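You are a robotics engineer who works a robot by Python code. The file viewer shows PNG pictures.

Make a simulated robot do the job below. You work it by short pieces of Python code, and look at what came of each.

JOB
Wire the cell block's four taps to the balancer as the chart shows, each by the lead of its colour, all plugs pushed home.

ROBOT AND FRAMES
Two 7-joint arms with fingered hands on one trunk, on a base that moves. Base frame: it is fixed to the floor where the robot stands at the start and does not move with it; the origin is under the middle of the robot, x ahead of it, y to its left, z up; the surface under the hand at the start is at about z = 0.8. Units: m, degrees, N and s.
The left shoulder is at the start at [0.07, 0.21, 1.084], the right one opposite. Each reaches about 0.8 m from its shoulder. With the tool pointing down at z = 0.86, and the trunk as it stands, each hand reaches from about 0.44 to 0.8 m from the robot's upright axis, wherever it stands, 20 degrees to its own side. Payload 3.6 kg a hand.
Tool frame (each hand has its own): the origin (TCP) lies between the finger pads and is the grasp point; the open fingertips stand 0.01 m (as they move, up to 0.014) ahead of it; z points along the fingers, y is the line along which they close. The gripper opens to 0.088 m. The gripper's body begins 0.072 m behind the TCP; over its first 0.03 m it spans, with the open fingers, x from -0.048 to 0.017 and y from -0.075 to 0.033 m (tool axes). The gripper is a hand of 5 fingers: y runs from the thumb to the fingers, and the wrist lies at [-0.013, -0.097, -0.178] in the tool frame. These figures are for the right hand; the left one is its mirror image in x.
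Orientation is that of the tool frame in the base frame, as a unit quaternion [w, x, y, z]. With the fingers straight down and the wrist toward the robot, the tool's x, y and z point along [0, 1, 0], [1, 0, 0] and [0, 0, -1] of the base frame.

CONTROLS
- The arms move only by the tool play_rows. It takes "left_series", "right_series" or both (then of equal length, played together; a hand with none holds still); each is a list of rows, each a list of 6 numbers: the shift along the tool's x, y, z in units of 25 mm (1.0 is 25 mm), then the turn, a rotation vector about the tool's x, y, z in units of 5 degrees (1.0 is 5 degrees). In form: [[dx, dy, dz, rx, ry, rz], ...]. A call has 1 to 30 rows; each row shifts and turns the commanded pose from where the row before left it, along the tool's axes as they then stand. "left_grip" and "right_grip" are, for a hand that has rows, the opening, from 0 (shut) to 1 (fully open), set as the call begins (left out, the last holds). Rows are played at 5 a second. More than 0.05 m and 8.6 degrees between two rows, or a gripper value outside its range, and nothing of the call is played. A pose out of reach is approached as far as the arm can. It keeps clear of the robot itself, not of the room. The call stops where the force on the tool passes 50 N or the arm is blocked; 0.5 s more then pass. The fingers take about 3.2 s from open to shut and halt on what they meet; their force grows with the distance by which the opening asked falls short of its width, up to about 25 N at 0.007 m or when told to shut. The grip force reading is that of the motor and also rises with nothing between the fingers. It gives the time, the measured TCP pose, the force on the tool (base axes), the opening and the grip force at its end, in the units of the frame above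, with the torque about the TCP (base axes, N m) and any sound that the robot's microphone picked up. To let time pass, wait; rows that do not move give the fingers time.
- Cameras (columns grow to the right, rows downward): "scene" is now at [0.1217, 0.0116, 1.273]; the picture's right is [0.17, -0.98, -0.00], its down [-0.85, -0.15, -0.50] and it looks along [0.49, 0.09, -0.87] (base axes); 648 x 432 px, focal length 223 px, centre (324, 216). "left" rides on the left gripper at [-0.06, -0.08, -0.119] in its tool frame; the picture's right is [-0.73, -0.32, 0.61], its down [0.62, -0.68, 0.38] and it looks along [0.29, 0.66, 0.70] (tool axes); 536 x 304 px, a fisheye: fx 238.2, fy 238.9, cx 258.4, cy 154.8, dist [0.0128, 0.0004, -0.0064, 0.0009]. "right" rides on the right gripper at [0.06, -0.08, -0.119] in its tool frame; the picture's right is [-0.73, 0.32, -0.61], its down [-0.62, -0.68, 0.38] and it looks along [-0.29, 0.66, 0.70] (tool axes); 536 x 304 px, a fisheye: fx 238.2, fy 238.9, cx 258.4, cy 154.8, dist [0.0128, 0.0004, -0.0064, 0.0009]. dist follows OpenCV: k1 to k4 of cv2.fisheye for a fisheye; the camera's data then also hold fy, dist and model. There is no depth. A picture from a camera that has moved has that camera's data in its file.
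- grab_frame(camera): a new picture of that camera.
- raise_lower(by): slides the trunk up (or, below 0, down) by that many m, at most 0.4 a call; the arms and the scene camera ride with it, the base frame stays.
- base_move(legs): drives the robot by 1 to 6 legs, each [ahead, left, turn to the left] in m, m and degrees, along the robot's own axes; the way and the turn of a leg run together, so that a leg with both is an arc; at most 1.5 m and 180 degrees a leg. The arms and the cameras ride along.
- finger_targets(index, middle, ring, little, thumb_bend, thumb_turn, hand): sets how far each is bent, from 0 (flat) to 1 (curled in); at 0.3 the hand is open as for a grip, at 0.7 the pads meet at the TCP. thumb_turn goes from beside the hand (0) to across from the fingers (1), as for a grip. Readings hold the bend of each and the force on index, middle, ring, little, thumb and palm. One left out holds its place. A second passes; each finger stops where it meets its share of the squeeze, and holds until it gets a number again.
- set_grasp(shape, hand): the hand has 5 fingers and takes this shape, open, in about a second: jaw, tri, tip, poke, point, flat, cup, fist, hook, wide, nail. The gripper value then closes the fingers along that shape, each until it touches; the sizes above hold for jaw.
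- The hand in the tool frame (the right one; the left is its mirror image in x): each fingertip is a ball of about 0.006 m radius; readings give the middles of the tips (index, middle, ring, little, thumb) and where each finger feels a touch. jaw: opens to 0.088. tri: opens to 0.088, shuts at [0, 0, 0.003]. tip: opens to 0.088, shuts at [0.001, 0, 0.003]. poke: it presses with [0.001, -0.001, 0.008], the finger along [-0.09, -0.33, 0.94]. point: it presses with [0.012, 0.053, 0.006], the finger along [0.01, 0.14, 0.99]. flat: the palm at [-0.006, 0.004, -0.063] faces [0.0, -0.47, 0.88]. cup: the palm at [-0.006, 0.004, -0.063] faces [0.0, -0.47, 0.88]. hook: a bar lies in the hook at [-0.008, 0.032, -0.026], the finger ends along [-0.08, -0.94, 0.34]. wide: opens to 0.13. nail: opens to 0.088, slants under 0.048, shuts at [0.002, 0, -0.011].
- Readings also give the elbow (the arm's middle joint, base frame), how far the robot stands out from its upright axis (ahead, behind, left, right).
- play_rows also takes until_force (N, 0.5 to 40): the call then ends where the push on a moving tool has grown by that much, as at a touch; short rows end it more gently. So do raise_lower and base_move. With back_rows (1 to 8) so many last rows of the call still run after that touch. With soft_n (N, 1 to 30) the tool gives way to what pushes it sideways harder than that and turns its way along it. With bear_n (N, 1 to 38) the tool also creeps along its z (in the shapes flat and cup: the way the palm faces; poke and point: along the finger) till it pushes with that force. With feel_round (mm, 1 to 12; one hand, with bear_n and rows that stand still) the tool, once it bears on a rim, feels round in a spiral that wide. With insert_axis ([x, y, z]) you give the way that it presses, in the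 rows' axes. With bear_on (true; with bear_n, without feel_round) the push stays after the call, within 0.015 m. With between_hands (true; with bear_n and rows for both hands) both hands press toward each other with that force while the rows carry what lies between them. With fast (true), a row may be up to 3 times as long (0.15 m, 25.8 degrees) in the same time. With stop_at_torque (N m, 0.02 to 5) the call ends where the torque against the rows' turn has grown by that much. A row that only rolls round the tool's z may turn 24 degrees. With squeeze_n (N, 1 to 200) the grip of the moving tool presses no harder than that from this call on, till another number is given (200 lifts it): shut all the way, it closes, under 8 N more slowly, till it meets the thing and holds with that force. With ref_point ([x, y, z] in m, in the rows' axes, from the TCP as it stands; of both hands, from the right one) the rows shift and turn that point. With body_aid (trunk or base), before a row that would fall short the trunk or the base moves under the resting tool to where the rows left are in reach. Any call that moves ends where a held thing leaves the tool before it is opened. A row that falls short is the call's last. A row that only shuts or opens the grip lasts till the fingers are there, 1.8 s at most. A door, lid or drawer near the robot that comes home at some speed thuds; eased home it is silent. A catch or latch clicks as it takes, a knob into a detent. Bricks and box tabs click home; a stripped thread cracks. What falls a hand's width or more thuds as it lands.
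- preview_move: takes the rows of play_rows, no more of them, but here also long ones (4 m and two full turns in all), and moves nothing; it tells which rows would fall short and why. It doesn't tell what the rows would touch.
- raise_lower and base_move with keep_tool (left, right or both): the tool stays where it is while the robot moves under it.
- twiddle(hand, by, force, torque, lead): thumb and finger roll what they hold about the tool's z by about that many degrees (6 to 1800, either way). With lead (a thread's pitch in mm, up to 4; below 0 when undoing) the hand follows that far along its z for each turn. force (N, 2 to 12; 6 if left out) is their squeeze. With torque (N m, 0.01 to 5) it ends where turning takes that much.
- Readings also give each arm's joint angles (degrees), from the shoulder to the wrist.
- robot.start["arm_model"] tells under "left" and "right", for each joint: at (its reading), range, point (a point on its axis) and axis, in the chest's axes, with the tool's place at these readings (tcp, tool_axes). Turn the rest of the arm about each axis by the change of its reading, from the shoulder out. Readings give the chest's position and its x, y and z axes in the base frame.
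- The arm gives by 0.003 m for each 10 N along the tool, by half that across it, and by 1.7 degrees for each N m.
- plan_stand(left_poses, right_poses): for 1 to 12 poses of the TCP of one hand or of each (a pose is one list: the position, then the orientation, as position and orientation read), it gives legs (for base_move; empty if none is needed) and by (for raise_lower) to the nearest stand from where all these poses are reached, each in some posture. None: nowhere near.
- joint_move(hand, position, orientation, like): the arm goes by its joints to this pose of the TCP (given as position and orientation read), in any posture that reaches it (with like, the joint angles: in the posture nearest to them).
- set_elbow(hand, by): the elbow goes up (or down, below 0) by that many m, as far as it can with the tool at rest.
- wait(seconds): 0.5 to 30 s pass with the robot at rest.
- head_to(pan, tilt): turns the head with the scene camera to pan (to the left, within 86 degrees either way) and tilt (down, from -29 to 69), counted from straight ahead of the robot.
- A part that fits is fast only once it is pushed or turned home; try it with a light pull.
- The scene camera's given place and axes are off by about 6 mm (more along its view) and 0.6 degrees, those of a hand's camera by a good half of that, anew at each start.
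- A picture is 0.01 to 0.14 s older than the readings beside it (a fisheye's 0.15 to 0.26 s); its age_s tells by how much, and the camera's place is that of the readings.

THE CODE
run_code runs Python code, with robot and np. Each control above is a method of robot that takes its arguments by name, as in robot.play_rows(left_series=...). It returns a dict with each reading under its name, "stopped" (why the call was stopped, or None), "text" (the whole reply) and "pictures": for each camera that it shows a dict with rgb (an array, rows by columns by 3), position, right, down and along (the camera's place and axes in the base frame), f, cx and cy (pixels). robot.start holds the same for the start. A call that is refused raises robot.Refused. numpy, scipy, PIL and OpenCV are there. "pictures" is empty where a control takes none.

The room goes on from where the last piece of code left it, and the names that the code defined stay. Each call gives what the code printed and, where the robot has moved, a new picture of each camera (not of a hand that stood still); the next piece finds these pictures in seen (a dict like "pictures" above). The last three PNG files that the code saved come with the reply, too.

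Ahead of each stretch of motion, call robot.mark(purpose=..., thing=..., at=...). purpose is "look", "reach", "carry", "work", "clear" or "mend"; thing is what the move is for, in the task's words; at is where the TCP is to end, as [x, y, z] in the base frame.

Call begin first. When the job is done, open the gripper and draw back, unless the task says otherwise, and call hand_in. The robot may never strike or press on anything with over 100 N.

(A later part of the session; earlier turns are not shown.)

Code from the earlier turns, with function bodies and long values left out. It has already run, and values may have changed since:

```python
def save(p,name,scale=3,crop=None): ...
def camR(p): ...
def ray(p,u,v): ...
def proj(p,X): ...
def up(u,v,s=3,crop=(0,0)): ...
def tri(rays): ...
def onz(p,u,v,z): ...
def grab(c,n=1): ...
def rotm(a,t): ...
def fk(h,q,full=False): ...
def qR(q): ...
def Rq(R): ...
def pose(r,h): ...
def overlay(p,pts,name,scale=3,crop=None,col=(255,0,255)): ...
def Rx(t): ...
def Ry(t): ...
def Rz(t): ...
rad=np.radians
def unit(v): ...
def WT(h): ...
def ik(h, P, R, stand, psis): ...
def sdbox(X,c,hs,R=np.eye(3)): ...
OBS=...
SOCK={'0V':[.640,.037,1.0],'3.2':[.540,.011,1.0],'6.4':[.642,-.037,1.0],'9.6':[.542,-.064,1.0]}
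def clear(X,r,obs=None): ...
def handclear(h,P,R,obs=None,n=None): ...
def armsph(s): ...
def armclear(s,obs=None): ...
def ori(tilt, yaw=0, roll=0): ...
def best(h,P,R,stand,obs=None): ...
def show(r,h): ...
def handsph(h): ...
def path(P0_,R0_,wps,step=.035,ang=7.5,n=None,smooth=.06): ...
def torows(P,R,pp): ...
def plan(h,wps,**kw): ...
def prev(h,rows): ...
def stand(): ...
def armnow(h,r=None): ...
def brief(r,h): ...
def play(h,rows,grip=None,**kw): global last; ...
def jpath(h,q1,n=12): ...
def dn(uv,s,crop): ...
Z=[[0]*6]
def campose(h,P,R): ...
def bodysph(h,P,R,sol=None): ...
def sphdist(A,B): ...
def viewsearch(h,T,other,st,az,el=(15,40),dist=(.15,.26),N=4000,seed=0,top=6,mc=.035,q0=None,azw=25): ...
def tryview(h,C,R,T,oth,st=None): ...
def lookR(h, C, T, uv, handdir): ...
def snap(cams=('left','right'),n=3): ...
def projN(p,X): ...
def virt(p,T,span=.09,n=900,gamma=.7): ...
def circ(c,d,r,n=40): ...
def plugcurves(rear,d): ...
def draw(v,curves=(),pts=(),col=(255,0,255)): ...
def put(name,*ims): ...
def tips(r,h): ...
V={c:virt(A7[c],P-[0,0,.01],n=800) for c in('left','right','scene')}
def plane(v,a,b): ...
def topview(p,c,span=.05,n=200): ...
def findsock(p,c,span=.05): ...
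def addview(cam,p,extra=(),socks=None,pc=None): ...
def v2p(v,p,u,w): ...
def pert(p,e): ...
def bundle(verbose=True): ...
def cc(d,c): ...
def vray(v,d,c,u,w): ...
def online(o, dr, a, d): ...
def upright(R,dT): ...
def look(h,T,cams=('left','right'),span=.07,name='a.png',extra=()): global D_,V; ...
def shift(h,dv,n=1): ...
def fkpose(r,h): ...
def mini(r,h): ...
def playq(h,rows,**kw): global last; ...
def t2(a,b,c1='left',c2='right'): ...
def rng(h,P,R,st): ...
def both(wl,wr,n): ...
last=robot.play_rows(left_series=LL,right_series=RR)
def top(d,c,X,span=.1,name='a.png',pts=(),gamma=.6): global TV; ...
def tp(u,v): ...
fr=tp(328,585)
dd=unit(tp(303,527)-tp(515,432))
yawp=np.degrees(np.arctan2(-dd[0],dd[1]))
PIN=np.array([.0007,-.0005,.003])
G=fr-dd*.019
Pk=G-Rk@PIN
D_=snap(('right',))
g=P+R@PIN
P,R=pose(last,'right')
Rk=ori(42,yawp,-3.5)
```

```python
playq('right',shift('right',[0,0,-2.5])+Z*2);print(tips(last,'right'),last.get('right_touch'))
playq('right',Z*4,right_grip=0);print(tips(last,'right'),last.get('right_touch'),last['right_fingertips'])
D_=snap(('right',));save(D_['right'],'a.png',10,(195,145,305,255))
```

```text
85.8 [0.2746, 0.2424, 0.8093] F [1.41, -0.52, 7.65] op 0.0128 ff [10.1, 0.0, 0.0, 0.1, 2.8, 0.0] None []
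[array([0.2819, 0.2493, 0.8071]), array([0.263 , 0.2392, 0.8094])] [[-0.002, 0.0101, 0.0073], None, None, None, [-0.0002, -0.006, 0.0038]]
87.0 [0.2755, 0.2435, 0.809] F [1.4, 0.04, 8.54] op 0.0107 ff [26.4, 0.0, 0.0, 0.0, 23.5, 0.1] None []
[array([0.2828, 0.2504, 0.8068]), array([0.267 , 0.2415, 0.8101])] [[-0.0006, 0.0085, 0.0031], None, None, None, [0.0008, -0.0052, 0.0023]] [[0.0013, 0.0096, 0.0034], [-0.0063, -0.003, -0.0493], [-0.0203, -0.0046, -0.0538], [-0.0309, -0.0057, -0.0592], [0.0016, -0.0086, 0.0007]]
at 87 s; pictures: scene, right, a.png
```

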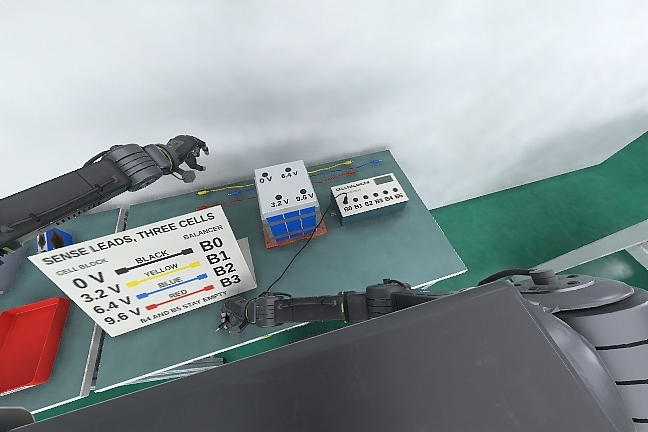

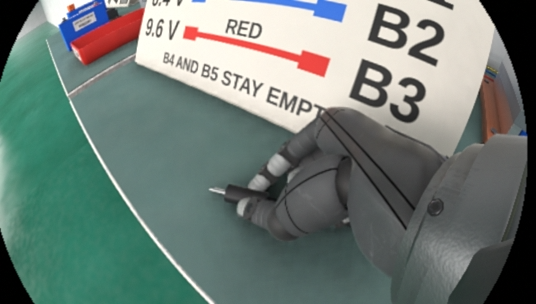

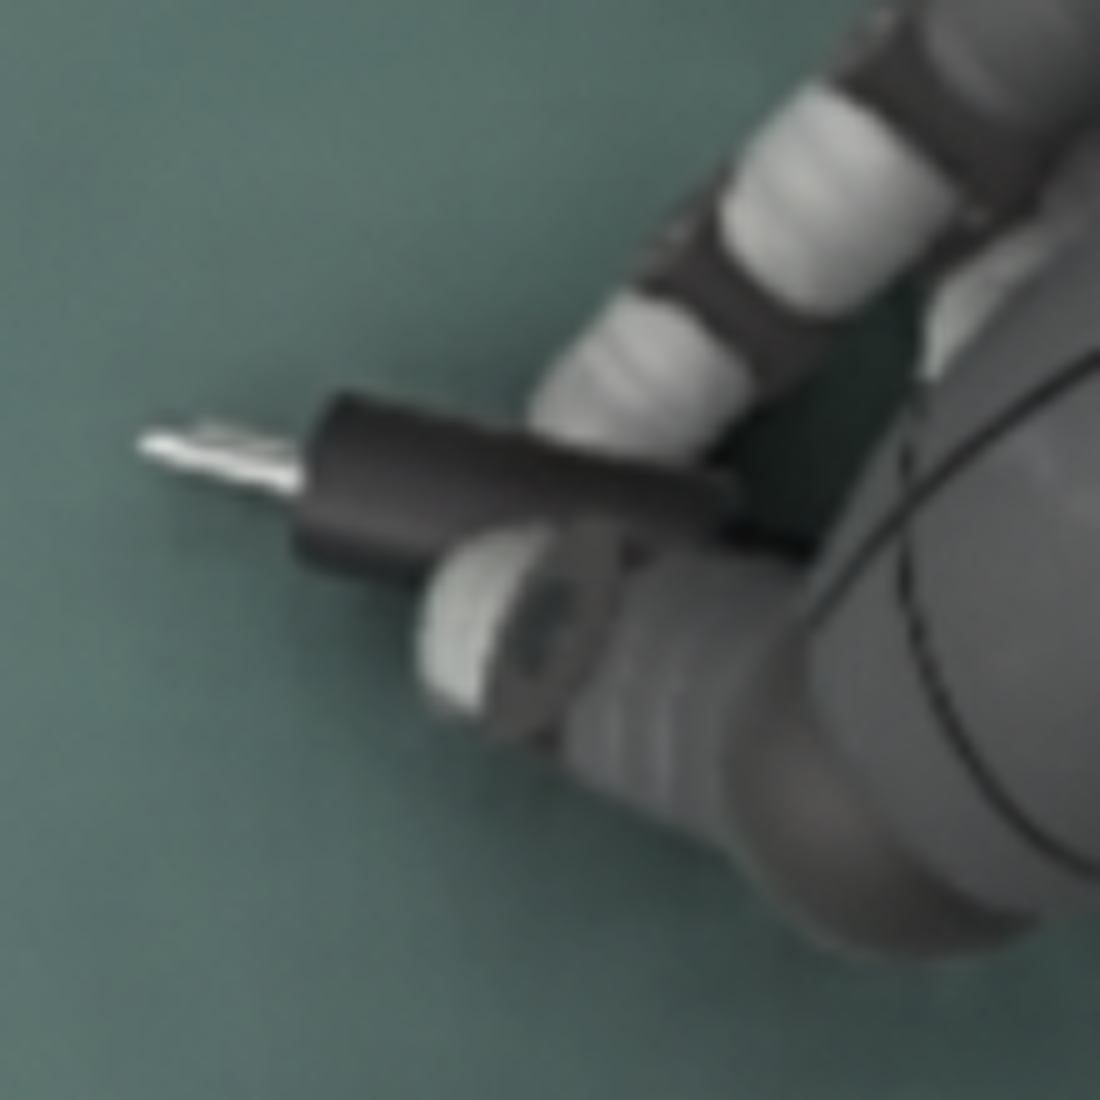

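```python
P,R=pose(last,'right');Ri=ori(-48,80)
rr=plan('right',[(P+[0,-.005,.04],R),([.33,.08,.93],ori(25,30)),([.47,-.11,1.07],ori(-15,60)),([.59,-.125,1.11],ori(-42,80)),([.61,-.04,1.10],Ri),([.632,.03,1.07],Ri)]);prev('right',rr)
```

```text
rows 25 hand clearance (0.021, 'table', 18)
every row is in reach
right fingertips at the last pose, as now bent (base frame): [[0.633, 0.041, 1.067], [0.599, 0.034, 1.107], [0.603, 0.033, 1.121], [0.606, 0.031, 1.132], [0.628, 0.024, 1.067]]
at 87 s; pictures: scene
```

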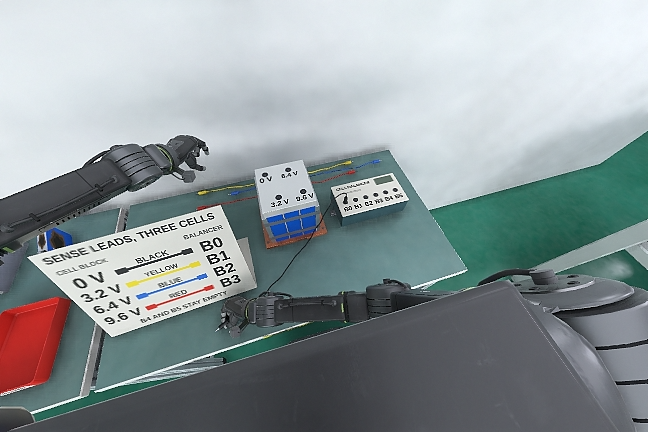

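```python
robot.mark(purpose="carry",thing="the black lead's plug to the 0 V tap",at=[.636,.037,1.03])
play('right',rr+Z*2);print(last['right_fingertips'])
dT=np.array([np.sin(rad(48)),0,np.cos(rad(48))]);tipT=np.array([0,0,.004])+dT*.032
T=SOCK['0V'];look('right',T,span=.09)
```

```text
t 92.8 right P [0.6297 0.0297 1.0683] F [-0.3, 1.0, -0.7] open 0.0106 grip 25.0 ff [19.7, 0.0, 0.0, 0.1, 20.4, 0.1] q [69.3, 21.8, -86.1, 88.5, 28.2, -40.7, -8.8] chest [0.0038, 0.0005, 1.3352] arm (0.137, 'block', 1) stopped None
   > left_mean force: [-0.03, -0.13, -0.38]
   > right_mean force: [0.08, 0.22, -0.32]
   > right_touch: [[-0.0002, 0.0076, 0.0028], -, -, -, [-0.0001, -0.005, 0.0028]]
   > right joints allow a turn about the tool's z of: [110.0, -130.0]
[[0.0005, 0.0104, 0.0017], [-0.0073, -0.0023, -0.0496], [-0.0207, -0.0037, -0.0553], [-0.0309, -0.0057, -0.0592], [0.0012, -0.008, 0.0016]]
tip-target [-5.2919 -7.6733 27.4527]
at 93 s; pictures: scene, right, a.png
```

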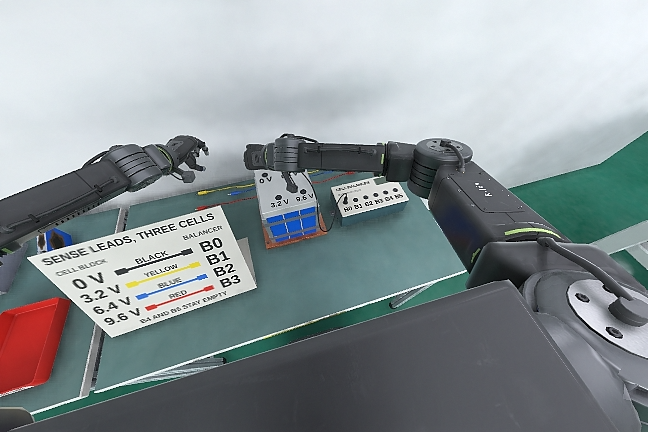

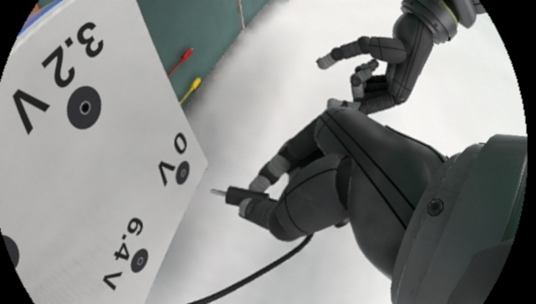

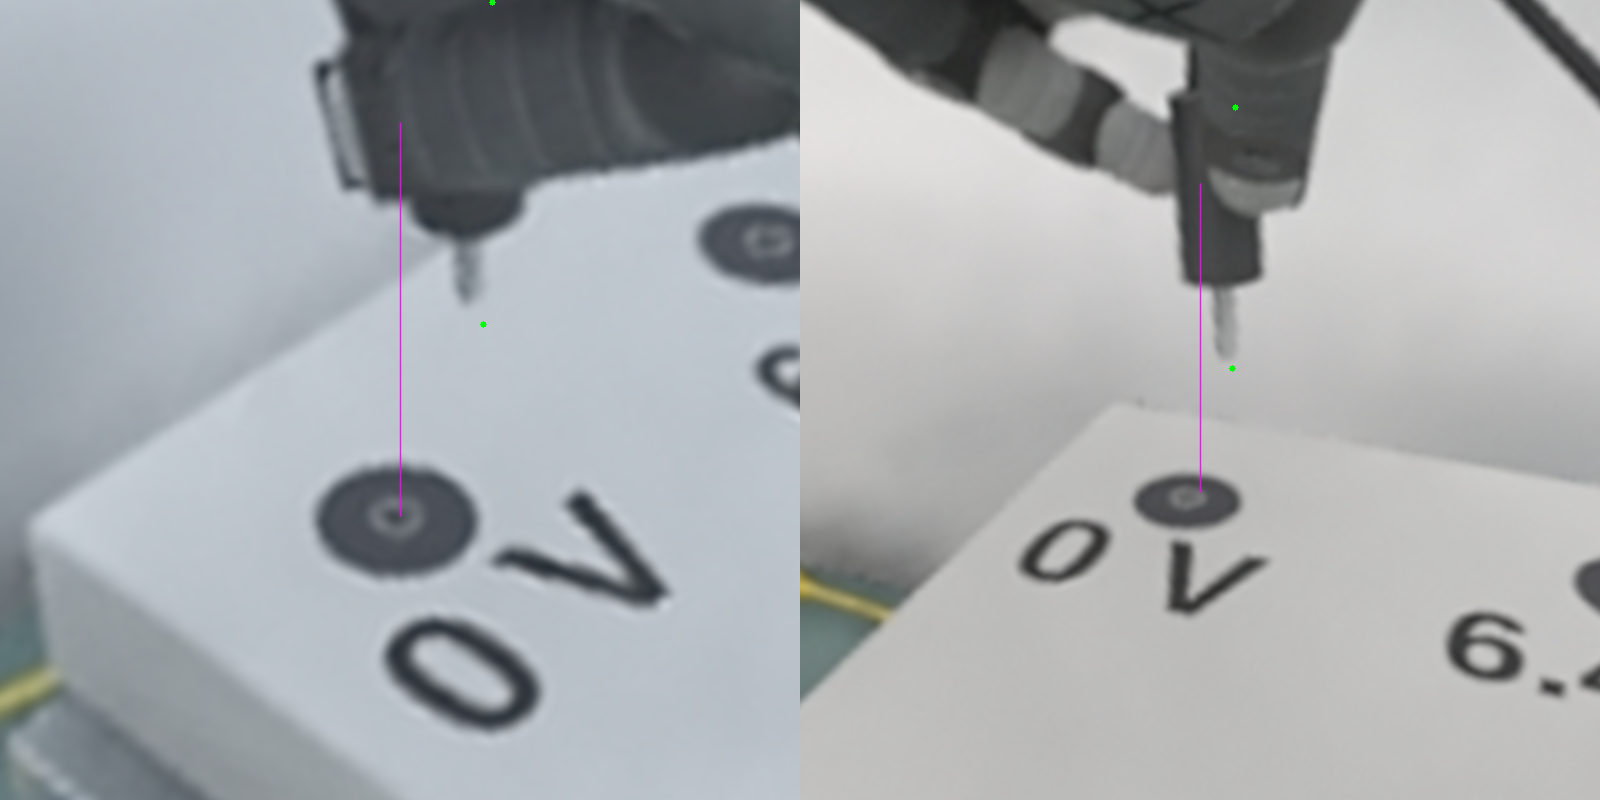

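```python
print(addview('right',D_['right'],socks=['0V','6.4','3.2'],pc=cc(D_,'right')))
def axis2(l0,l1,r0,r1):
    d=unit(np.cross(plane(V['left'],l0,l1),plane(V['right'],(r0[0]-800,r0[1]),(r1[0]-800,r1[1]))));return d*-np.sign(d[2])
tip=t2((467,302),(1227,359));sk=t2((397,516),(1187,497));d=axis2((467,203),(467,302),(1215,100),(1227,359))
P,R=pose(last,'right');print(tip,sk,d)
tipT=R.T@(tip-P);dT=R.T@d;print(tipT,dT)
R1=upright(R,dT);P1=sk+[0,0,.004]-R1@tipT
playq('right',torows(P,R,path(P,R,[(P1,R1)],n=3))+Z*3)
look('right',sk,span=.06)
```

```text
['0V', '3.2', '6.4']
[0.6341 0.0299 1.0353] [0.6368 0.038  1.0065] [ 0.0188 -0.0499 -0.9986]
[0.0217 0.0012 0.0252] [ 0.7242 -0.04    0.6884]
94.0 [0.6337, 0.0378, 1.0445] F [0.23, 0.06, -0.33] op 0.0106 ff [19.7, 0.0, 0.0, 0.0, 20.4, 0.1] None []
tip-target [0.782  1.4764 5.0044]
at 94 s; pictures: scene, right, a.png
```

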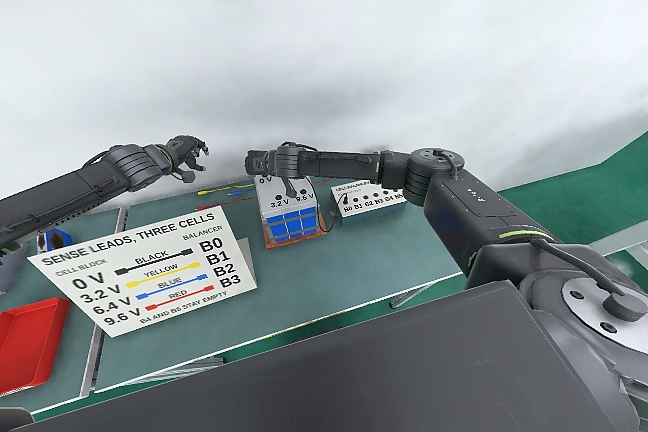

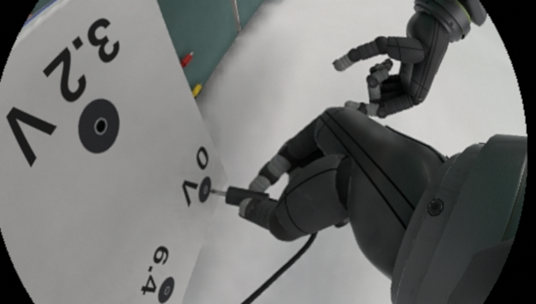

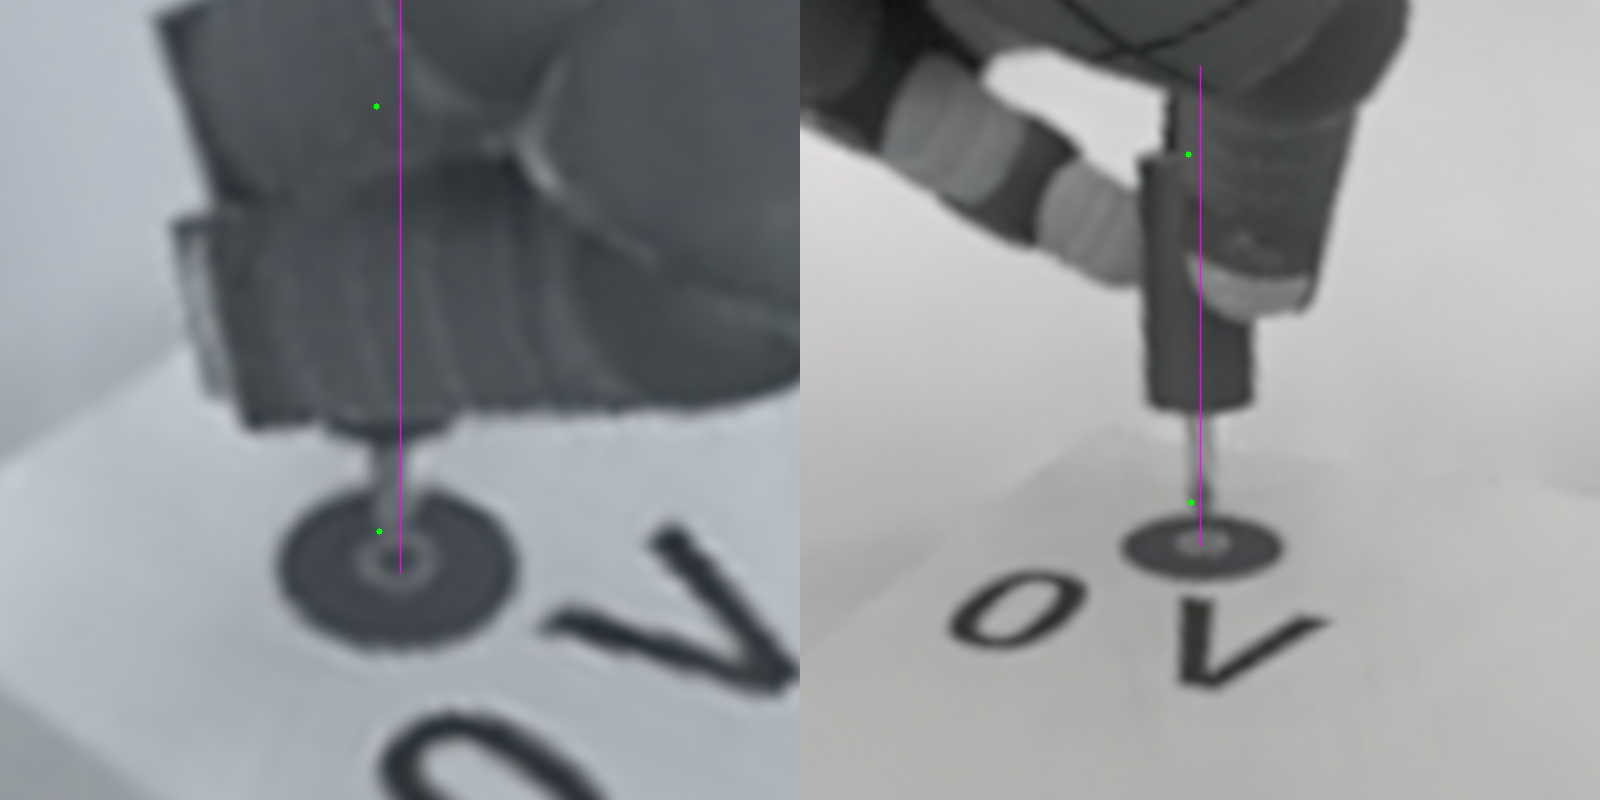

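```python
robot.mark(purpose="work",thing="push the black lead's plug home in the 0 V tap",at=[.634,.038,1.026])
playq('right',shift('right',[0,0,-11],5),until_force=6)
def pushhome(h='right',n=10,step=2.0,fmax=16):
    snapd=False
    for i in range(n):
        F=np.array(last.get(h+'_mean force',last[h+'_contact_force']));lat=F[:2]*(np.hypot(*F[:2])>.9);dv=np.clip(lat*.6,-1.5,1.5)
        playq(h,shift(h,[dv[0],dv[1],-step])+Z)
        if snapd or last['stopped']:break
        snapd='snap' in last['text']
        if last[h+'_contact_force'][2]>fmax:break
    return snapd
if not last['stopped'] or last['right_position'][2]<1.037: print(pushhome())
look('right',sk,span=.06);print(last['right_fingertips'],last.get('right_touch'))
```

```text
95.7 [0.6342, 0.0376, 1.0344] F [0.1, 0.3, 4.2] op 0.0106 ff [20.2, 0.0, 0.0, 0.0, 21.1, 0.0] None []
96.3 [0.6321, 0.0383, 1.0328] F [-0.3, -0.1, 3.6] op 0.0106 ff [20.1, 0.0, 0.1, 0.1, 21.2, 0.0] None []
96.7 [0.633, 0.0381, 1.0329] F [0.0, -0.7, 4.5] op 0.0106 ff [20.2, 0.1, 0.0, 0.0, 21.4, 0.0] None []
97.2 [0.6329, 0.0385, 1.031] F [-1.1, -0.1, 6.7] op 0.0106 ff [19.9, 0.0, 0.1, 0.0, 21.8, 0.0] None []
97.7 [0.6322, 0.038, 1.0296] F [-0.8, -0.6, 9.8] op 0.0106 ff [19.8, 0.0, 0.1, 0.0, 22.2, 0.1] None []
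98.2 [0.6309, 0.0389, 1.0286] F [0.4, -0.9, 9.6] op 0.0106 ff [19.6, 0.0, 0.1, 0.0, 21.5, 0.0] None []
98.7 [0.6317, 0.0394, 1.0273] F [-1.5, 0.1, 11.4] op 0.0106 ff [20.3, 0.0, 0.0, 0.0, 21.5, 0.0] None []
99.4 [0.6319, 0.037, 1.0222] F [0.3, -0.3, 10.7] op 0.0106 ff [19.2, 0.1, 0.1, 0.0, 20.8, 0.0] None ['heard: snap']
99.9 [0.6315, 0.0368, 1.0217] F [2.2, -0.5, 13.1] op 0.0106 ff [19.4, 0.1, 0.0, 0.0, 20.3, 0.0] None []
True
tip-target [ -1.1933   0.667  -17.7584]
[[0.0005, 0.0104, 0.0017], [-0.0073, -0.0023, -0.0496], [-0.0207, -0.0037, -0.0553], [-0.0309, -0.0057, -0.0592], [-0.0001, -0.0077, 0.0004]] [[0.0005, 0.0066, 0.0044], None, None, None, [-0.001, -0.0036, 0.0021]]
at 100 s; pictures: scene, right, a.png
```

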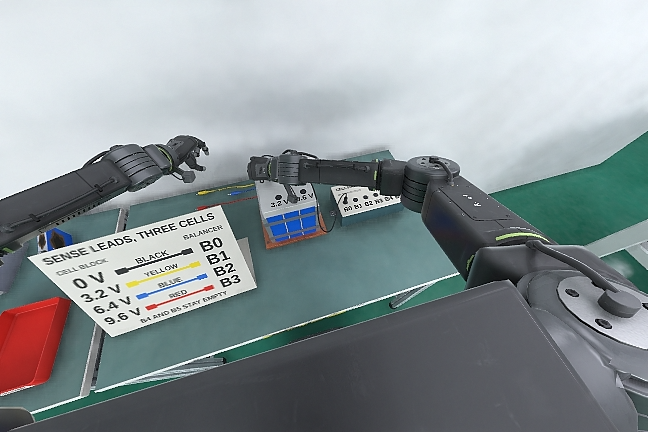

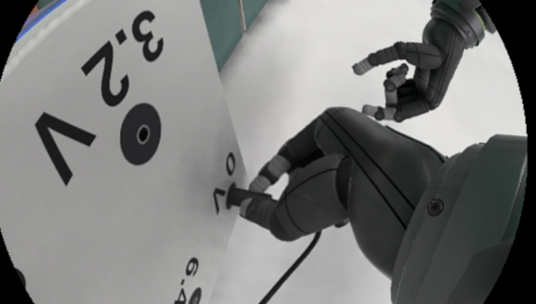

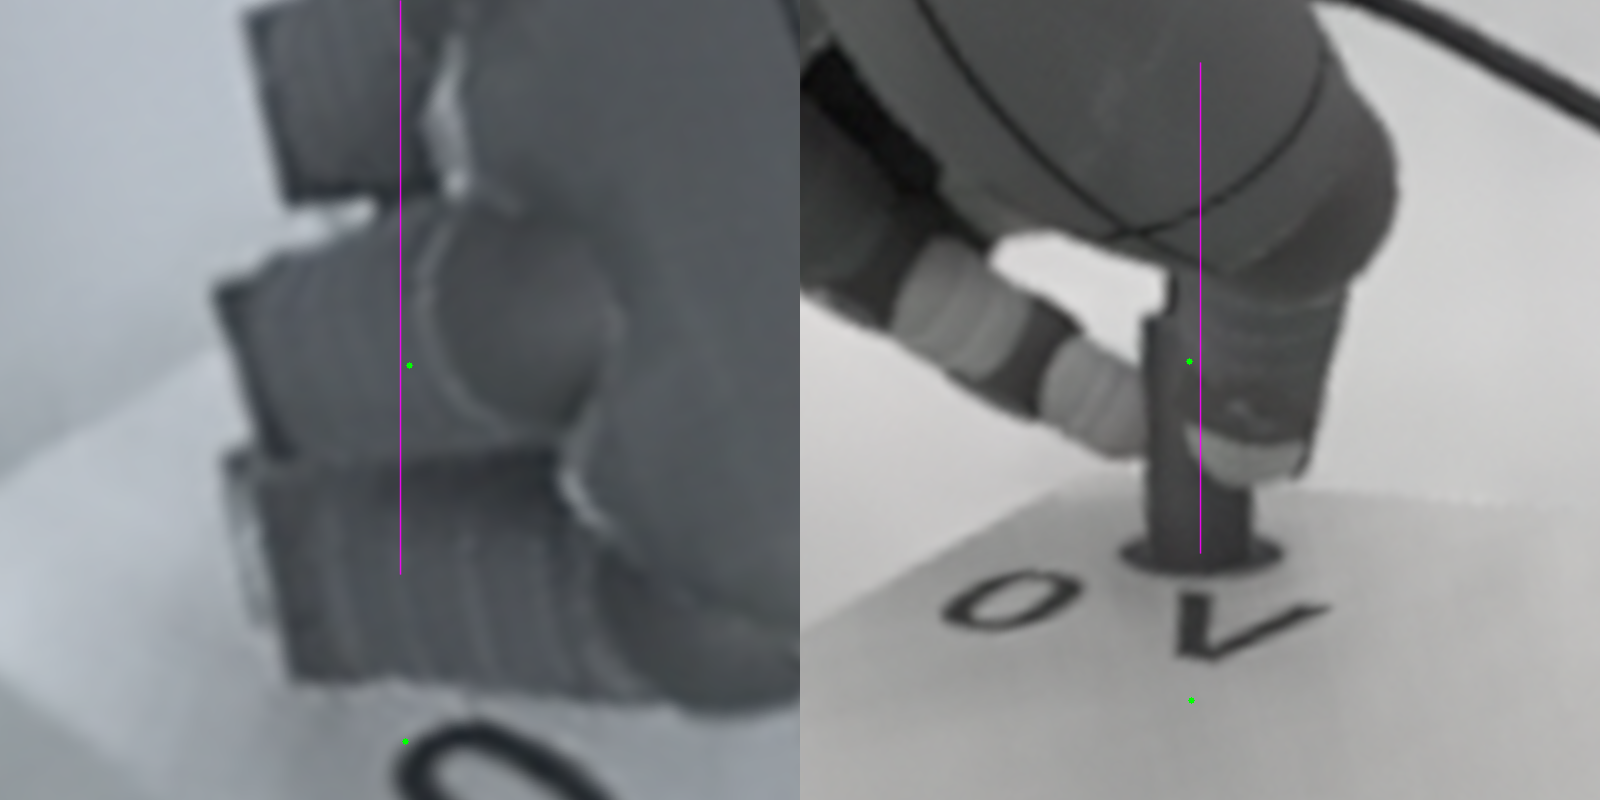

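```python
def tug(h='right',first=8):
    playq(h,shift(h,[0,0,first],2)+Z*2)
    for i in range(4):
        F=np.array(last.get(h+'_mean force',last[h+'_contact_force']))
        if F[2]<-1.5 or last['stopped']:break
        dv=np.clip(F[:2]*.5*(np.hypot(*F[:2])>1),-1.5,1.5)
        playq(h,shift(h,[dv[0],dv[1],np.clip((F[2]+2.5)/1.7,1,4)])+Z*2)
tug()
```

```text
100.8 [0.6327, 0.0375, 1.0255] F [0.89, -0.35, 3.28] op 0.01 ff [19.6, 0.1, 0.0, 0.0, 19.1, 0.0] None []
101.5 [0.6335, 0.037, 1.0274] F [0.61, -0.87, -3.54] op 0.0101 ff [19.1, 0.1, 0.0, 0.0, 19.0, 0.0] None []
at 102 s; pictures: scene, right
```

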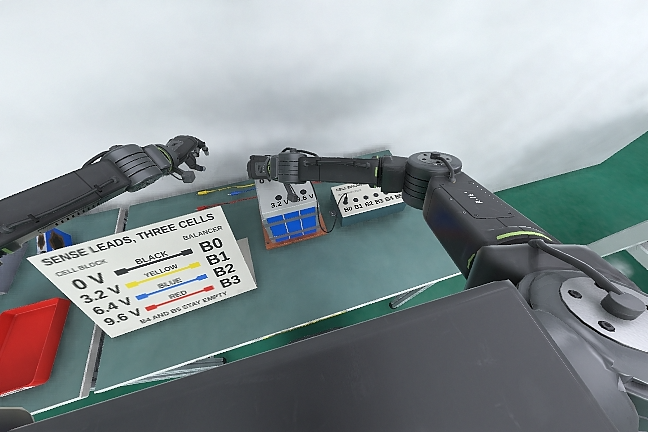

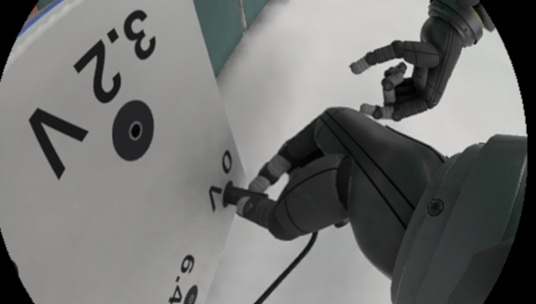

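```python
robot.mark(purpose="clear",thing="the black plug in the 0 V tap",at=[.585,.04,1.10])
playq('right',shift('right',[0,0,-2])+Z+shift('right',[-25,4,25],1)+shift('right',[-25,0,50],2)+Z,right_grip=.28)
D_=snap(('left','right','scene'))
save(D_['left'],'a.png',5,(330,0,536,250));save(D_['right'],'b.png',3);save(D_['scene'],'c.png',6,(170,120,420,300))
```

```text
103.5 [0.5833, 0.0423, 1.1026] F [-0.3, 0.2, 0.7] op 0.0269 ff [0.0, 0.0, 0.0, 0.1, 0.0, 0.1] None []
at 103 s; pictures: scene, right, a.png, b.png, c.png
```

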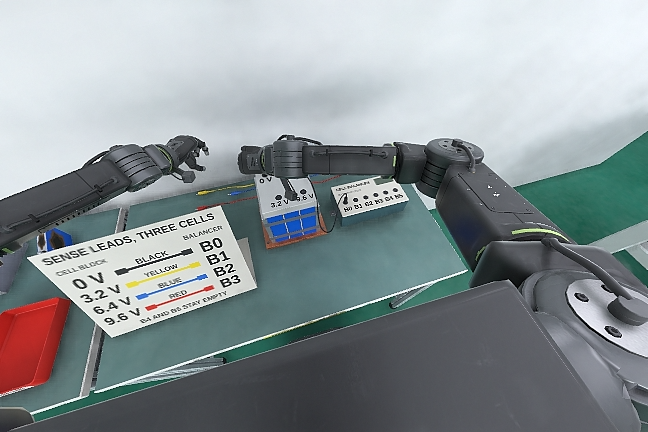

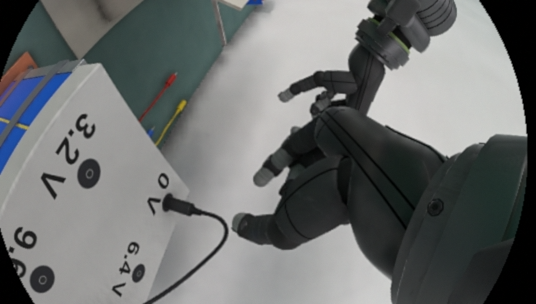

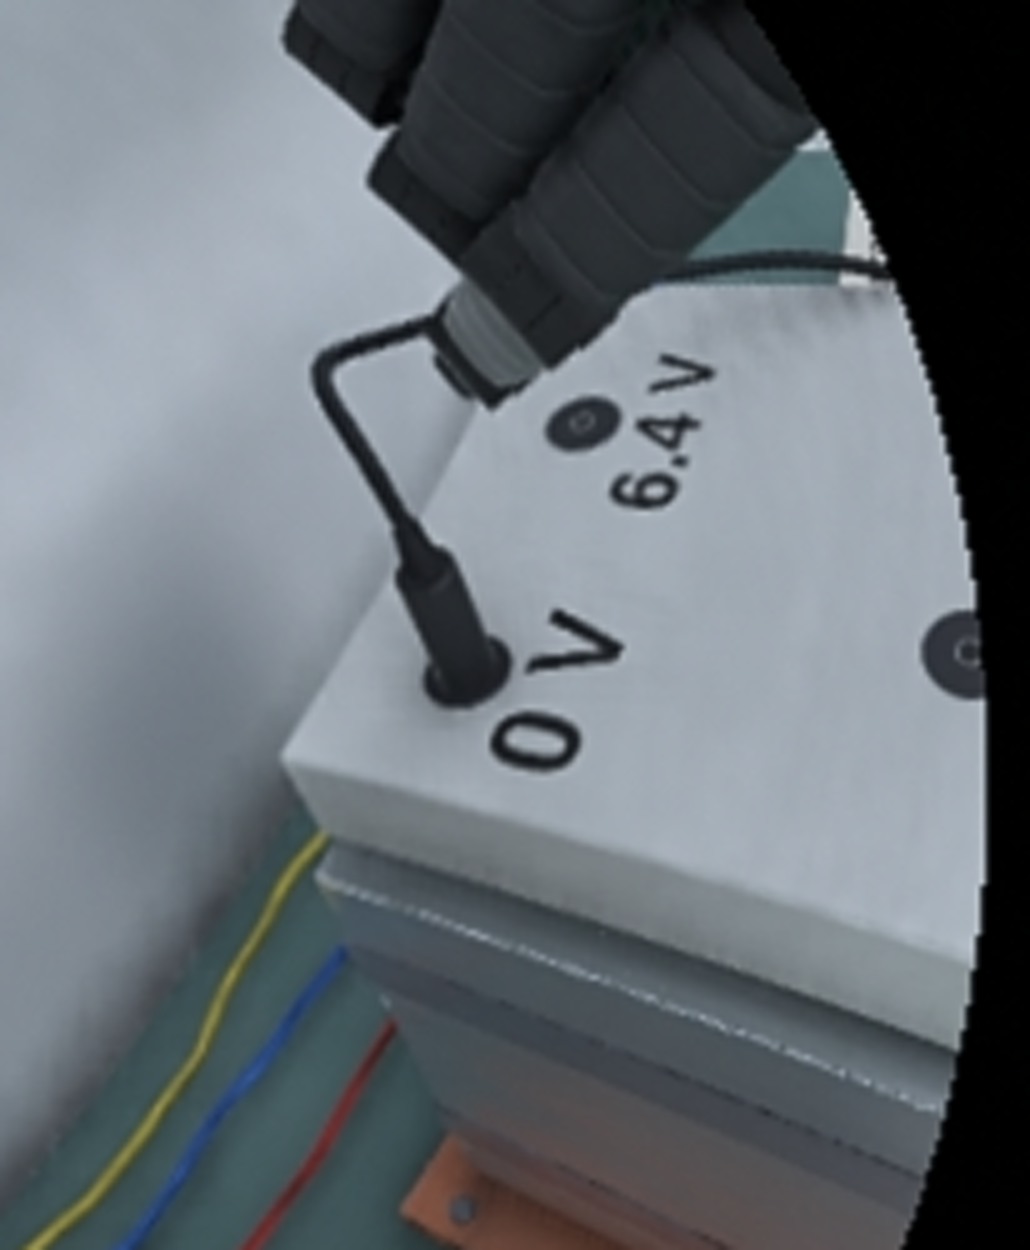

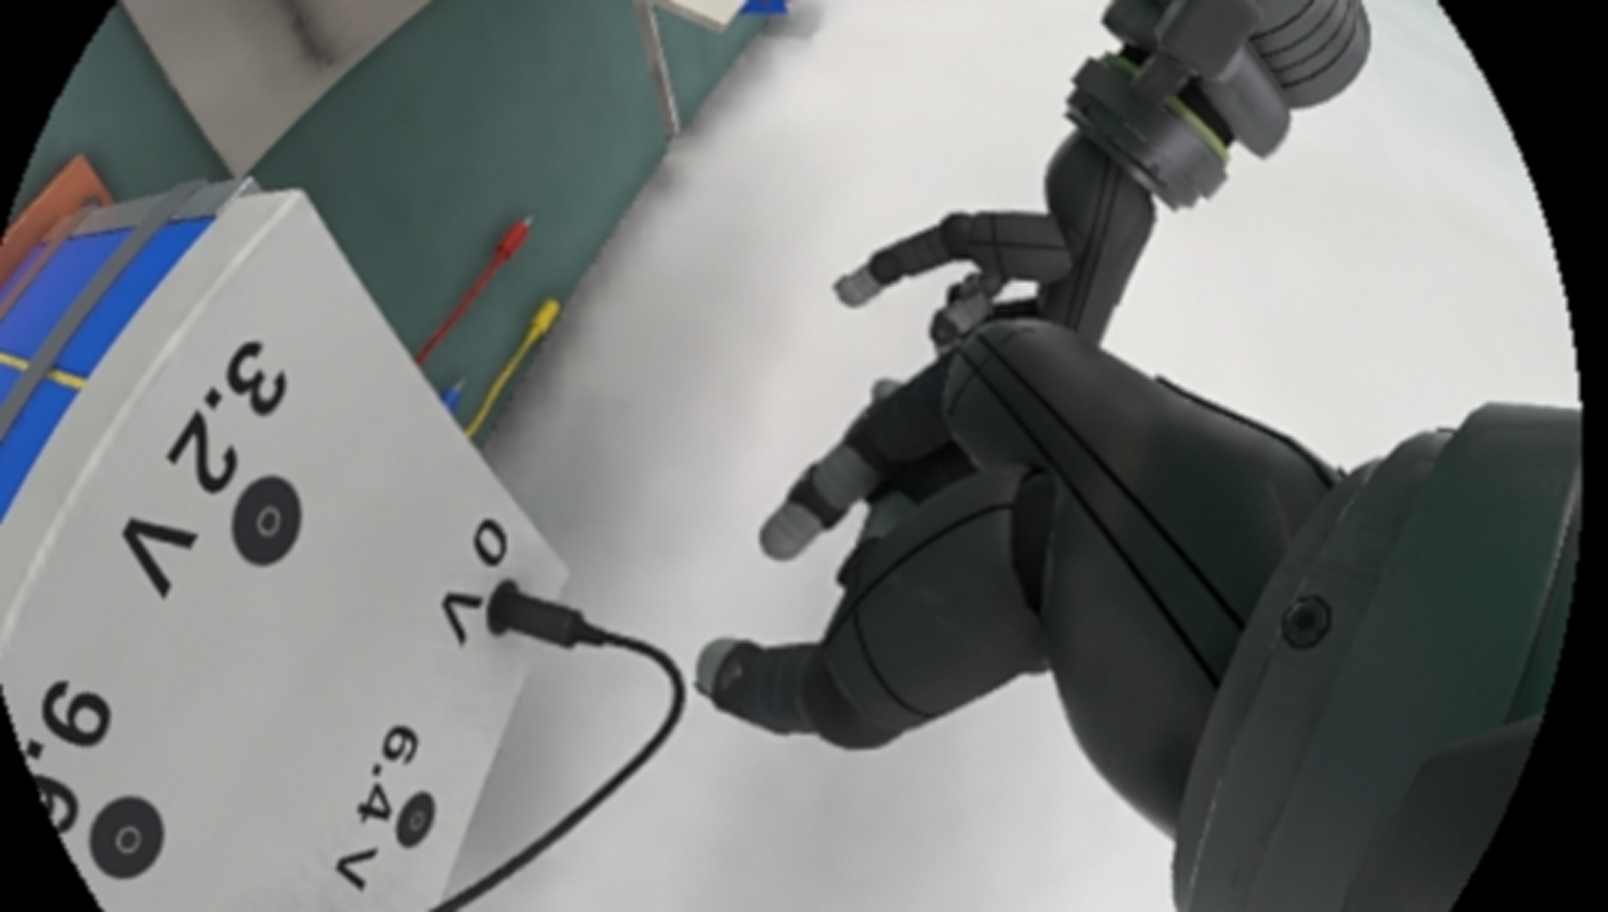

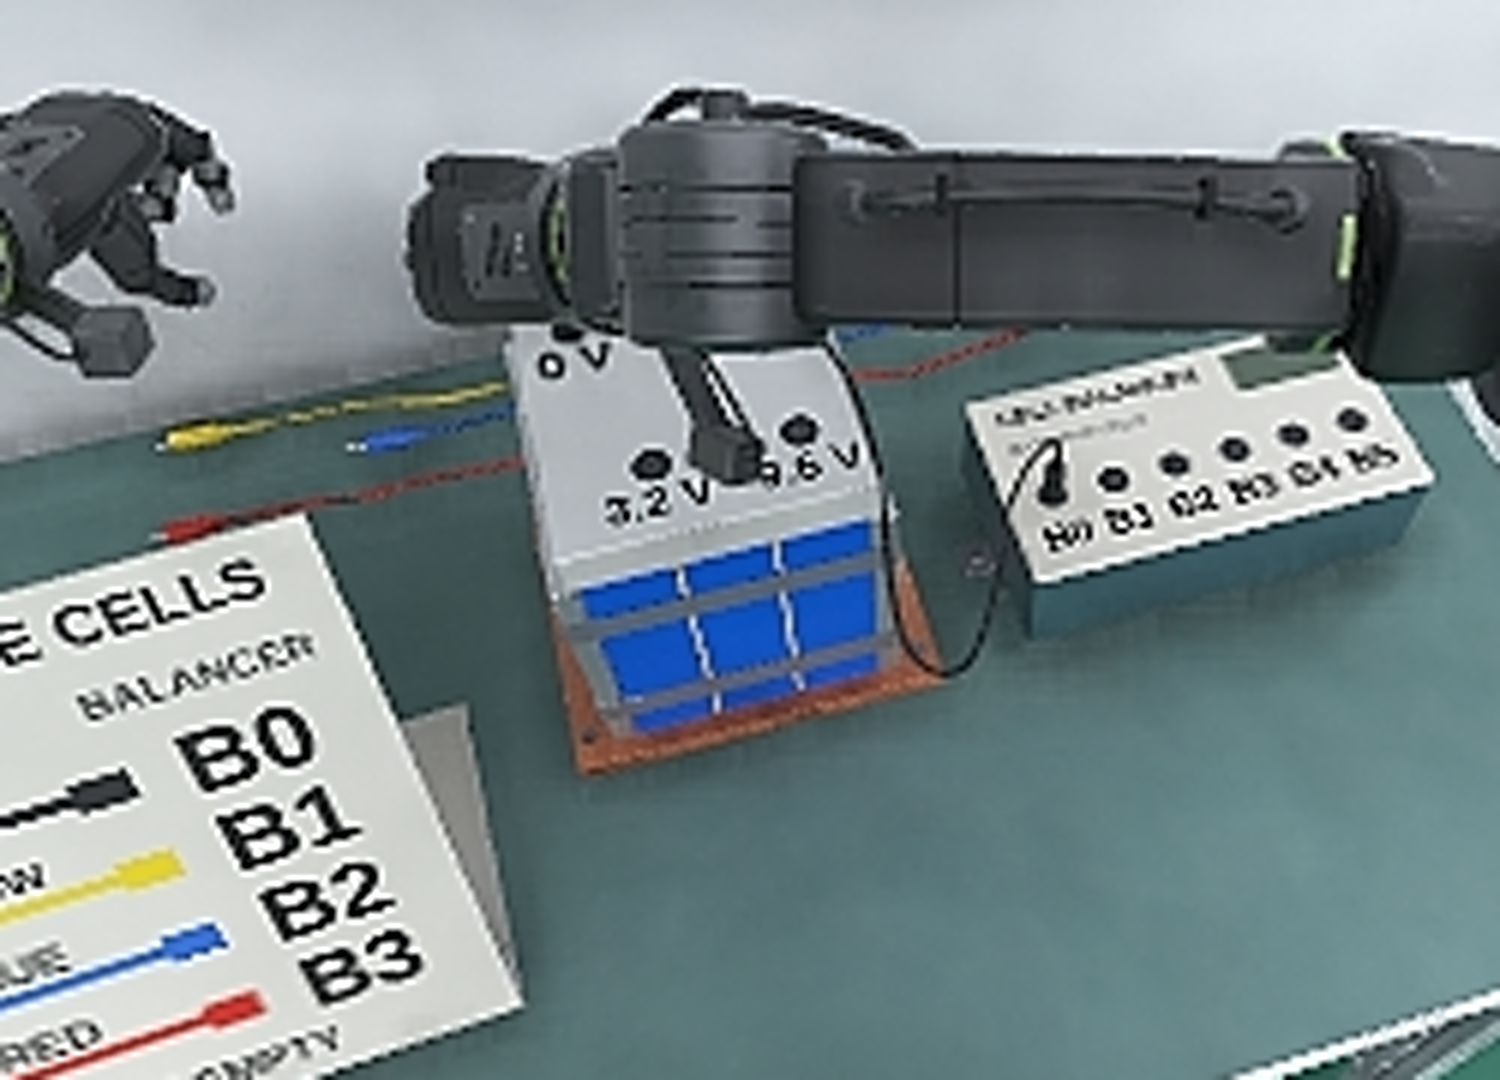

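```python
print(addview('right',D_['right'],socks=['9.6','6.4','3.2'],pc=cc(D_,'right')));bundle(False)
def cablepts(d,c1,pts1,c2,pts2):
    # intersect rays of view 1 with the polyline of view 2
    p2=np.array(pts2,float);t=np.linspace(0,len(p2)-1,200);q=np.stack([np.interp(t,np.arange(len(p2)),p2[:,k]) for k in(0,1)],1);r2=[ray(cc(d,c2),*x) for x in q]
    for a in pts1:
        r1=ray(cc(d,c1),*a);print(min((tri([r1,x]) for x in r2),key=lambda o:o[1][0]))
cablepts(D_,'right',[up(*x) for x in[(680,695),(620,780),(530,855),(440,910)]],'left',[up(*x,5,(330,0)) for x in[(400,520),(320,370),(430,325),(670,275),(780,260),(880,270)]])
OBS['cab0']=(np.array([.555,-.21,.91]),np.array([.012,.025,.04]),np.eye(3))
OBS['cabV']=(np.array([.635,.0,1.04]),np.array([.012,.045,.04]),np.eye(3))
poses={'yelR':([.804,-.305,.809],ori(-38,0,-3)),'bluR':([.775,-.432,.809],ori(-38,0,-3)),'redR':([.743,-.30,.809],ori(-33,0,-3)),'yelL':([.79,-.14,.809],ori(42,0,-3)),
'B1':(SOCK['B1']+[0,0,.022],ori(52,0)),'B3':(SOCK['B3']+[0,0,.022],ori(56,0)),'3.2':(SOCK['3.2']+[0,0,.04],ori(-48,105)),'9.6':(SOCK['9.6']+[0,0,.04],ori(-48,115)),'6.4':(SOCK['6.4']+[0,0,.04],ori(-48,140)),'pull':([.72,-.58,1.08],ori(-38,0))}
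for st in[(.10,0,0,1.22),(.12,0,0,1.25),(.15,0,0,1.28),(.18,0,0,1.333),(.15,-.08,0,1.28)]:
    print(st)
    for k,(P,R) in poses.items():print('  ',k,handclear('right',np.array(P),R,n=13),best('right',P,R,st))
    print('  left',best('left',*pose(last,'left'),st))
```

```text
['3.2', '6.4', '9.6']
{'left': array([ 0.2, -1.9, -0.1, -3.4,  4.4, -3.3]), 'right': array([-1.7, -0.7, -1.6, -3.5,  2. , -6. ]), 'scene': array([ -0.7,  -4.4, -10.4,   0.2,   4. ,   3.2])}
{'B0': array([ 0.5546, -0.2145,  0.8759]), 'B1': array([ 0.5557, -0.2545,  0.8759]), 'B2': array([ 0.5568, -0.2944,  0.8759]), 'B3': array([ 0.5579, -0.3343,  0.8759]), 'B4': array([ 0.559 , -0.3743,  0.8759]), 'B5': array([ 0.5601, -0.4142,  0.8759]), '0V': array([0.6368, 0.0372, 1.0062]), '3.2': array([0.5379, 0.0096, 1.0062]), '6.4': array([ 0.6388, -0.0375,  1.0062]), '9.6': array([ 0.5399, -0.0653,  1.0062]), 'p0': array([ 0.2776, -0.296 ,  0.806 ])}
[1.2 1.  1.1 3.  3.5 3.1 0.8 0.6 0.8 2.1 2.4 2.1 1.6 1.9 1.5 3.1 2.6 2.3 0.8 0.7 1.  0.1 0.1 0.9 0.7 0.7 0.6 0.8 0.7 0.7 0.6 0.7]
(array([0.6445, 0.0288, 1.0722]), [0.0, 0.0])
(array([0.6715, 0.001 , 1.0531]), [0.7, 0.7])
(array([ 0.6597, -0.0337,  1.0384]), [0.1, 0.1])
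(array([ 0.7552, -0.0843,  0.9616]), [0.1, 0.1])
(0.1, 0, 0, 1.22)
   yelR (0.021, 'wall', 12) None
   bluR (0.026, 'bal', 0) (-70, array([ 49.,  17., -16.,  31., -16., -43.,   1.]), 29, (0.041, 'bal', 0))
   redR (0.003, 'bal', 0) (40, array([  83.,   22., -134.,   60., -132.,   49., -115.]), 13, (0.023, 'cab0', 1))
   yelL (0.016, 'table', 12) None
   B1 (0.024, 'bal', 12) (0, array([ 53.,  78., -90., 104.,  -7.,  13., 135.]), 37, (0.079, 'bal', 0))
   B3 (0.019, 'bal', 12) (0, array([ 52.,  80., -90.,  89.,   2.,  32., 128.]), 44, (0.079, 'bal', 0))
   3.2 (0.067, 'block', 6) (40, array([ 123.,   31., -135.,  132.,    1.,  -24.,   49.]), 12, (0.117, 'block', 0))
   9.6 (0.067, 'block', 6) (20, array([ 114.,   56., -128.,  130.,  -90.,   11.,  118.]), 14, (0.16, 'block', 1))
   6.4 (0.015, 'cabV', 9) (10, array([  93.,   40., -103.,   89.,  -31.,   49.,   43.]), 32, (0.137, 'cabV', 0))
   pull (0.115, 'wall', 6) (10, array([ 103.,   63., -109.,   68.,   56.,  -52.,    7.]), 29, (0.201, 'wall', 1))
  left (10, array([ 112.,   65., -114.,  123., -134.,   39., -118.]), 21, (0.098, 'chart', 0))
(0.12, 0, 0, 1.25)
   yelR (0.021, 'wall', 12) None
   bluR (0.026, 'bal', 0) (-70, array([ 43.,  17., -16.,  35., -17., -42.,   3.]), 33, (0.04, 'bal', 0))
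   redR (0.003, 'bal', 0) (20, array([  70.,   28., -113.,   61., -148.,   55., -120.]), 16, (0.024, 'cab0', 1))
   yelL (0.016, 'table', 12) None
   B1 (0.024, 'bal', 12) (0, array([ 47.,  77., -90., 103.,  12.,  14., 114.]), 41, (0.086, 'bal', 0))
   B3 (0.019, 'bal', 12) (0, array([ 46.,  79., -90.,  88.,  10.,  33., 119.]), 48, (0.081, 'bal', 0))
   3.2 (0.067, 'block', 6) (40, array([ 116.,   31., -135.,  135.,   -3.,  -30.,   48.]), 9, (0.117, 'block', 0))
   9.6 (0.067, 'block', 6) (20, array([ 109.,   57., -129.,  133., -120.,   10.,  142.]), 11, (0.155, 'block', 1))
   6.4 (0.015, 'cabV', 9) (10, array([  90.,   43., -104.,   93.,  -33.,   45.,   43.]), 36, (0.137, 'cabV', 0))
   pull (0.115, 'wall', 6) (10, array([ 102.,   67., -112.,   74.,   52.,  -50.,   13.]), 31, (0.198, 'wall', 1))
  left (30, array([-45., 125.,  31., 127.,  21., -30.,  96.]), 17, (0.095, 'chart', 1))
(0.15, 0, 0, 1.28)
   yelR (0.021, 'wall', 12) (10, array([  60.,   15., -100.,   33.,   27.,  -48.,   47.]), 31, (0.046, 'bal', 0))
   bluR (0.026, 'bal', 0) (-80, array([ 35.,  15.,  -5.,  42., -24., -41.,  -0.]), 38, (0.04, 'cab0', 5))
   redR (0.003, 'bal', 0) (10, array([  61.,   32., -102.,   65.,   22.,  -59.,   59.]), 22, (0.024, 'cab0', 0))
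   yelL (0.016, 'table', 12) (-30, array([ 47.,  18., -59.,  28., -63.,  31., 158.]), 14, (0.021, 'bal', 0))
   B1 (0.024, 'bal', 12) (0, array([ 40.,  77., -90., 103.,  30.,  16.,  92.]), 41, (0.093, 'bal', 0))
   B3 (0.019, 'bal', 12) (0, array([ 40.,  79., -90.,  88.,  18.,  35., 108.]), 46, (0.083, 'bal', 0))
   3.2 (0.067, 'block', 6) (40, array([ 108.,   31., -135.,  139.,   -6.,  -38.,   45.]), 5, (0.117, 'block', 0))
   9.6 (0.067, 'block', 6) (40, array([ -59.,  136.,   27.,  137.,  132.,   17., -108.]), 7, (0.152, 'block', 1))
   6.4 (0.015, 'cabV', 9) (10, array([  86.,   46., -104.,  100.,  -37.,   39.,   43.]), 42, (0.137, 'cabV', 0))
   pull (0.115, 'wall', 6) (10, array([ 104.,   72., -118.,   82.,   47.,  -49.,   20.]), 29, (0.195, 'wall', 1))
  left (40, array([-41., 132.,  18., 133.,  -1., -34., 121.]), 11, (0.098, 'chart', 1))
(0.18, 0, 0, 1.333)
   yelR (0.021, 'wall', 12) (0, array([ 52.,  12., -90.,  25.,  14., -44.,  49.]), 23, (0.046, 'bal', 0))
   bluR (0.026, 'bal', 0) (-90, array([ 32.,  11.,   4.,  36., -35., -32.,   4.]), 34, (0.039, 'bal', 0))
   redR (0.003, 'bal', 0) (0, array([ 48.,  30., -90.,  61.,  10., -57.,  59.]), 24, (0.024, 'cab0', 0))
   yelL (0.016, 'table', 12) None
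   B1 (0.024, 'bal', 12) (0, array([ 32.,  73., -90.,  97.,  42.,  22.,  76.]), 47, (0.092, 'bal', 1))
   B3 (0.019, 'bal', 12) (0, array([ 32.,  74., -90.,  81.,  26.,  39.,  96.]), 42, (0.087, 'bal', 0))
   3.2 (0.067, 'block', 6) (40, array([  94.,   31., -135.,  138.,  -14.,  -46.,   40.]), 6, (0.117, 'block', 0))
   9.6 (0.067, 'block', 6) (20, array([  91.,   58., -130.,  137.,   -3.,  -16.,    8.]), 7, (0.148, 'block', 0))
   6.4 (0.015, 'cabV', 9) (10, array([  79.,   47., -105.,  103.,  -42.,   34.,   40.]), 41, (0.137, 'cabV', 0))
   pull (0.115, 'wall', 6) (0, array([ 74.,  77., -90.,  87.,  36., -49.,  23.]), 32, (0.194, 'wall', 1))
  left (40, array([-51., 131.,  16., 136., -13., -44., 127.]), 8, (0.099, 'chart', 1))
(0.15, -0.08, 0, 1.28)
   yelR (0.021, 'wall', 12) (10, array([  60.,    4., -100.,   25.,   27.,  -52.,   48.]), 23, (0.046, 'bal', 0))
   bluR (0.026, 'bal', 0) (-90, array([ 32.,   4.,   2.,  49., -37., -46.,   1.]), 27, (0.04, 'bal', 0))
   redR (0.003, 'bal', 0) (10, array([  60.,   22., -101.,   63.,   22.,  -66.,   61.]), 15, (0.023, 'cab0', 0))
   yelL (0.016, 'table', 12) (-30, array([ 47.,  11., -59.,  31., 104., -25.,  -8.]), 29, (0.026, 'bal', 1))
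   B1 (0.024, 'bal', 12) (-10, array([ 18.,  69., -63., 111.,  47.,  -1.,  69.]), 33, (0.089, 'bal', 1))
   B3 (0.019, 'bal', 12) (0, array([ 40.,  76., -90., 100.,  29.,  21.,  95.]), 44, (0.087, 'bal', 0))
   3.2 (0.067, 'block', 6) (50, array([ 109.,   12., -130.,  130.,    0.,  -44.,   53.]), 14, (0.117, 'block', 0))
   9.6 (0.067, 'block', 6) (40, array([ 111.,   32., -136.,  135.,  -15.,  -24.,   47.]), 9, (0.148, 'block', 0))
   6.4 (0.015, 'cabV', 9) (10, array([  85.,   34., -102.,   97.,  -45.,   33.,   54.]), 45, (0.136, 'cabV', 0))
   pull (0.115, 'wall', 6) (10, array([ 103.,   69., -116.,   94.,   41.,  -60.,   32.]), 21, (0.191, 'wall', 1))
  left (40, array([-28., 126.,  -1., 128., -21., -21., 134.]), 16, (0.101, 'chart', 1))
at 103 s; pictures: none, as the robot has not moved
```

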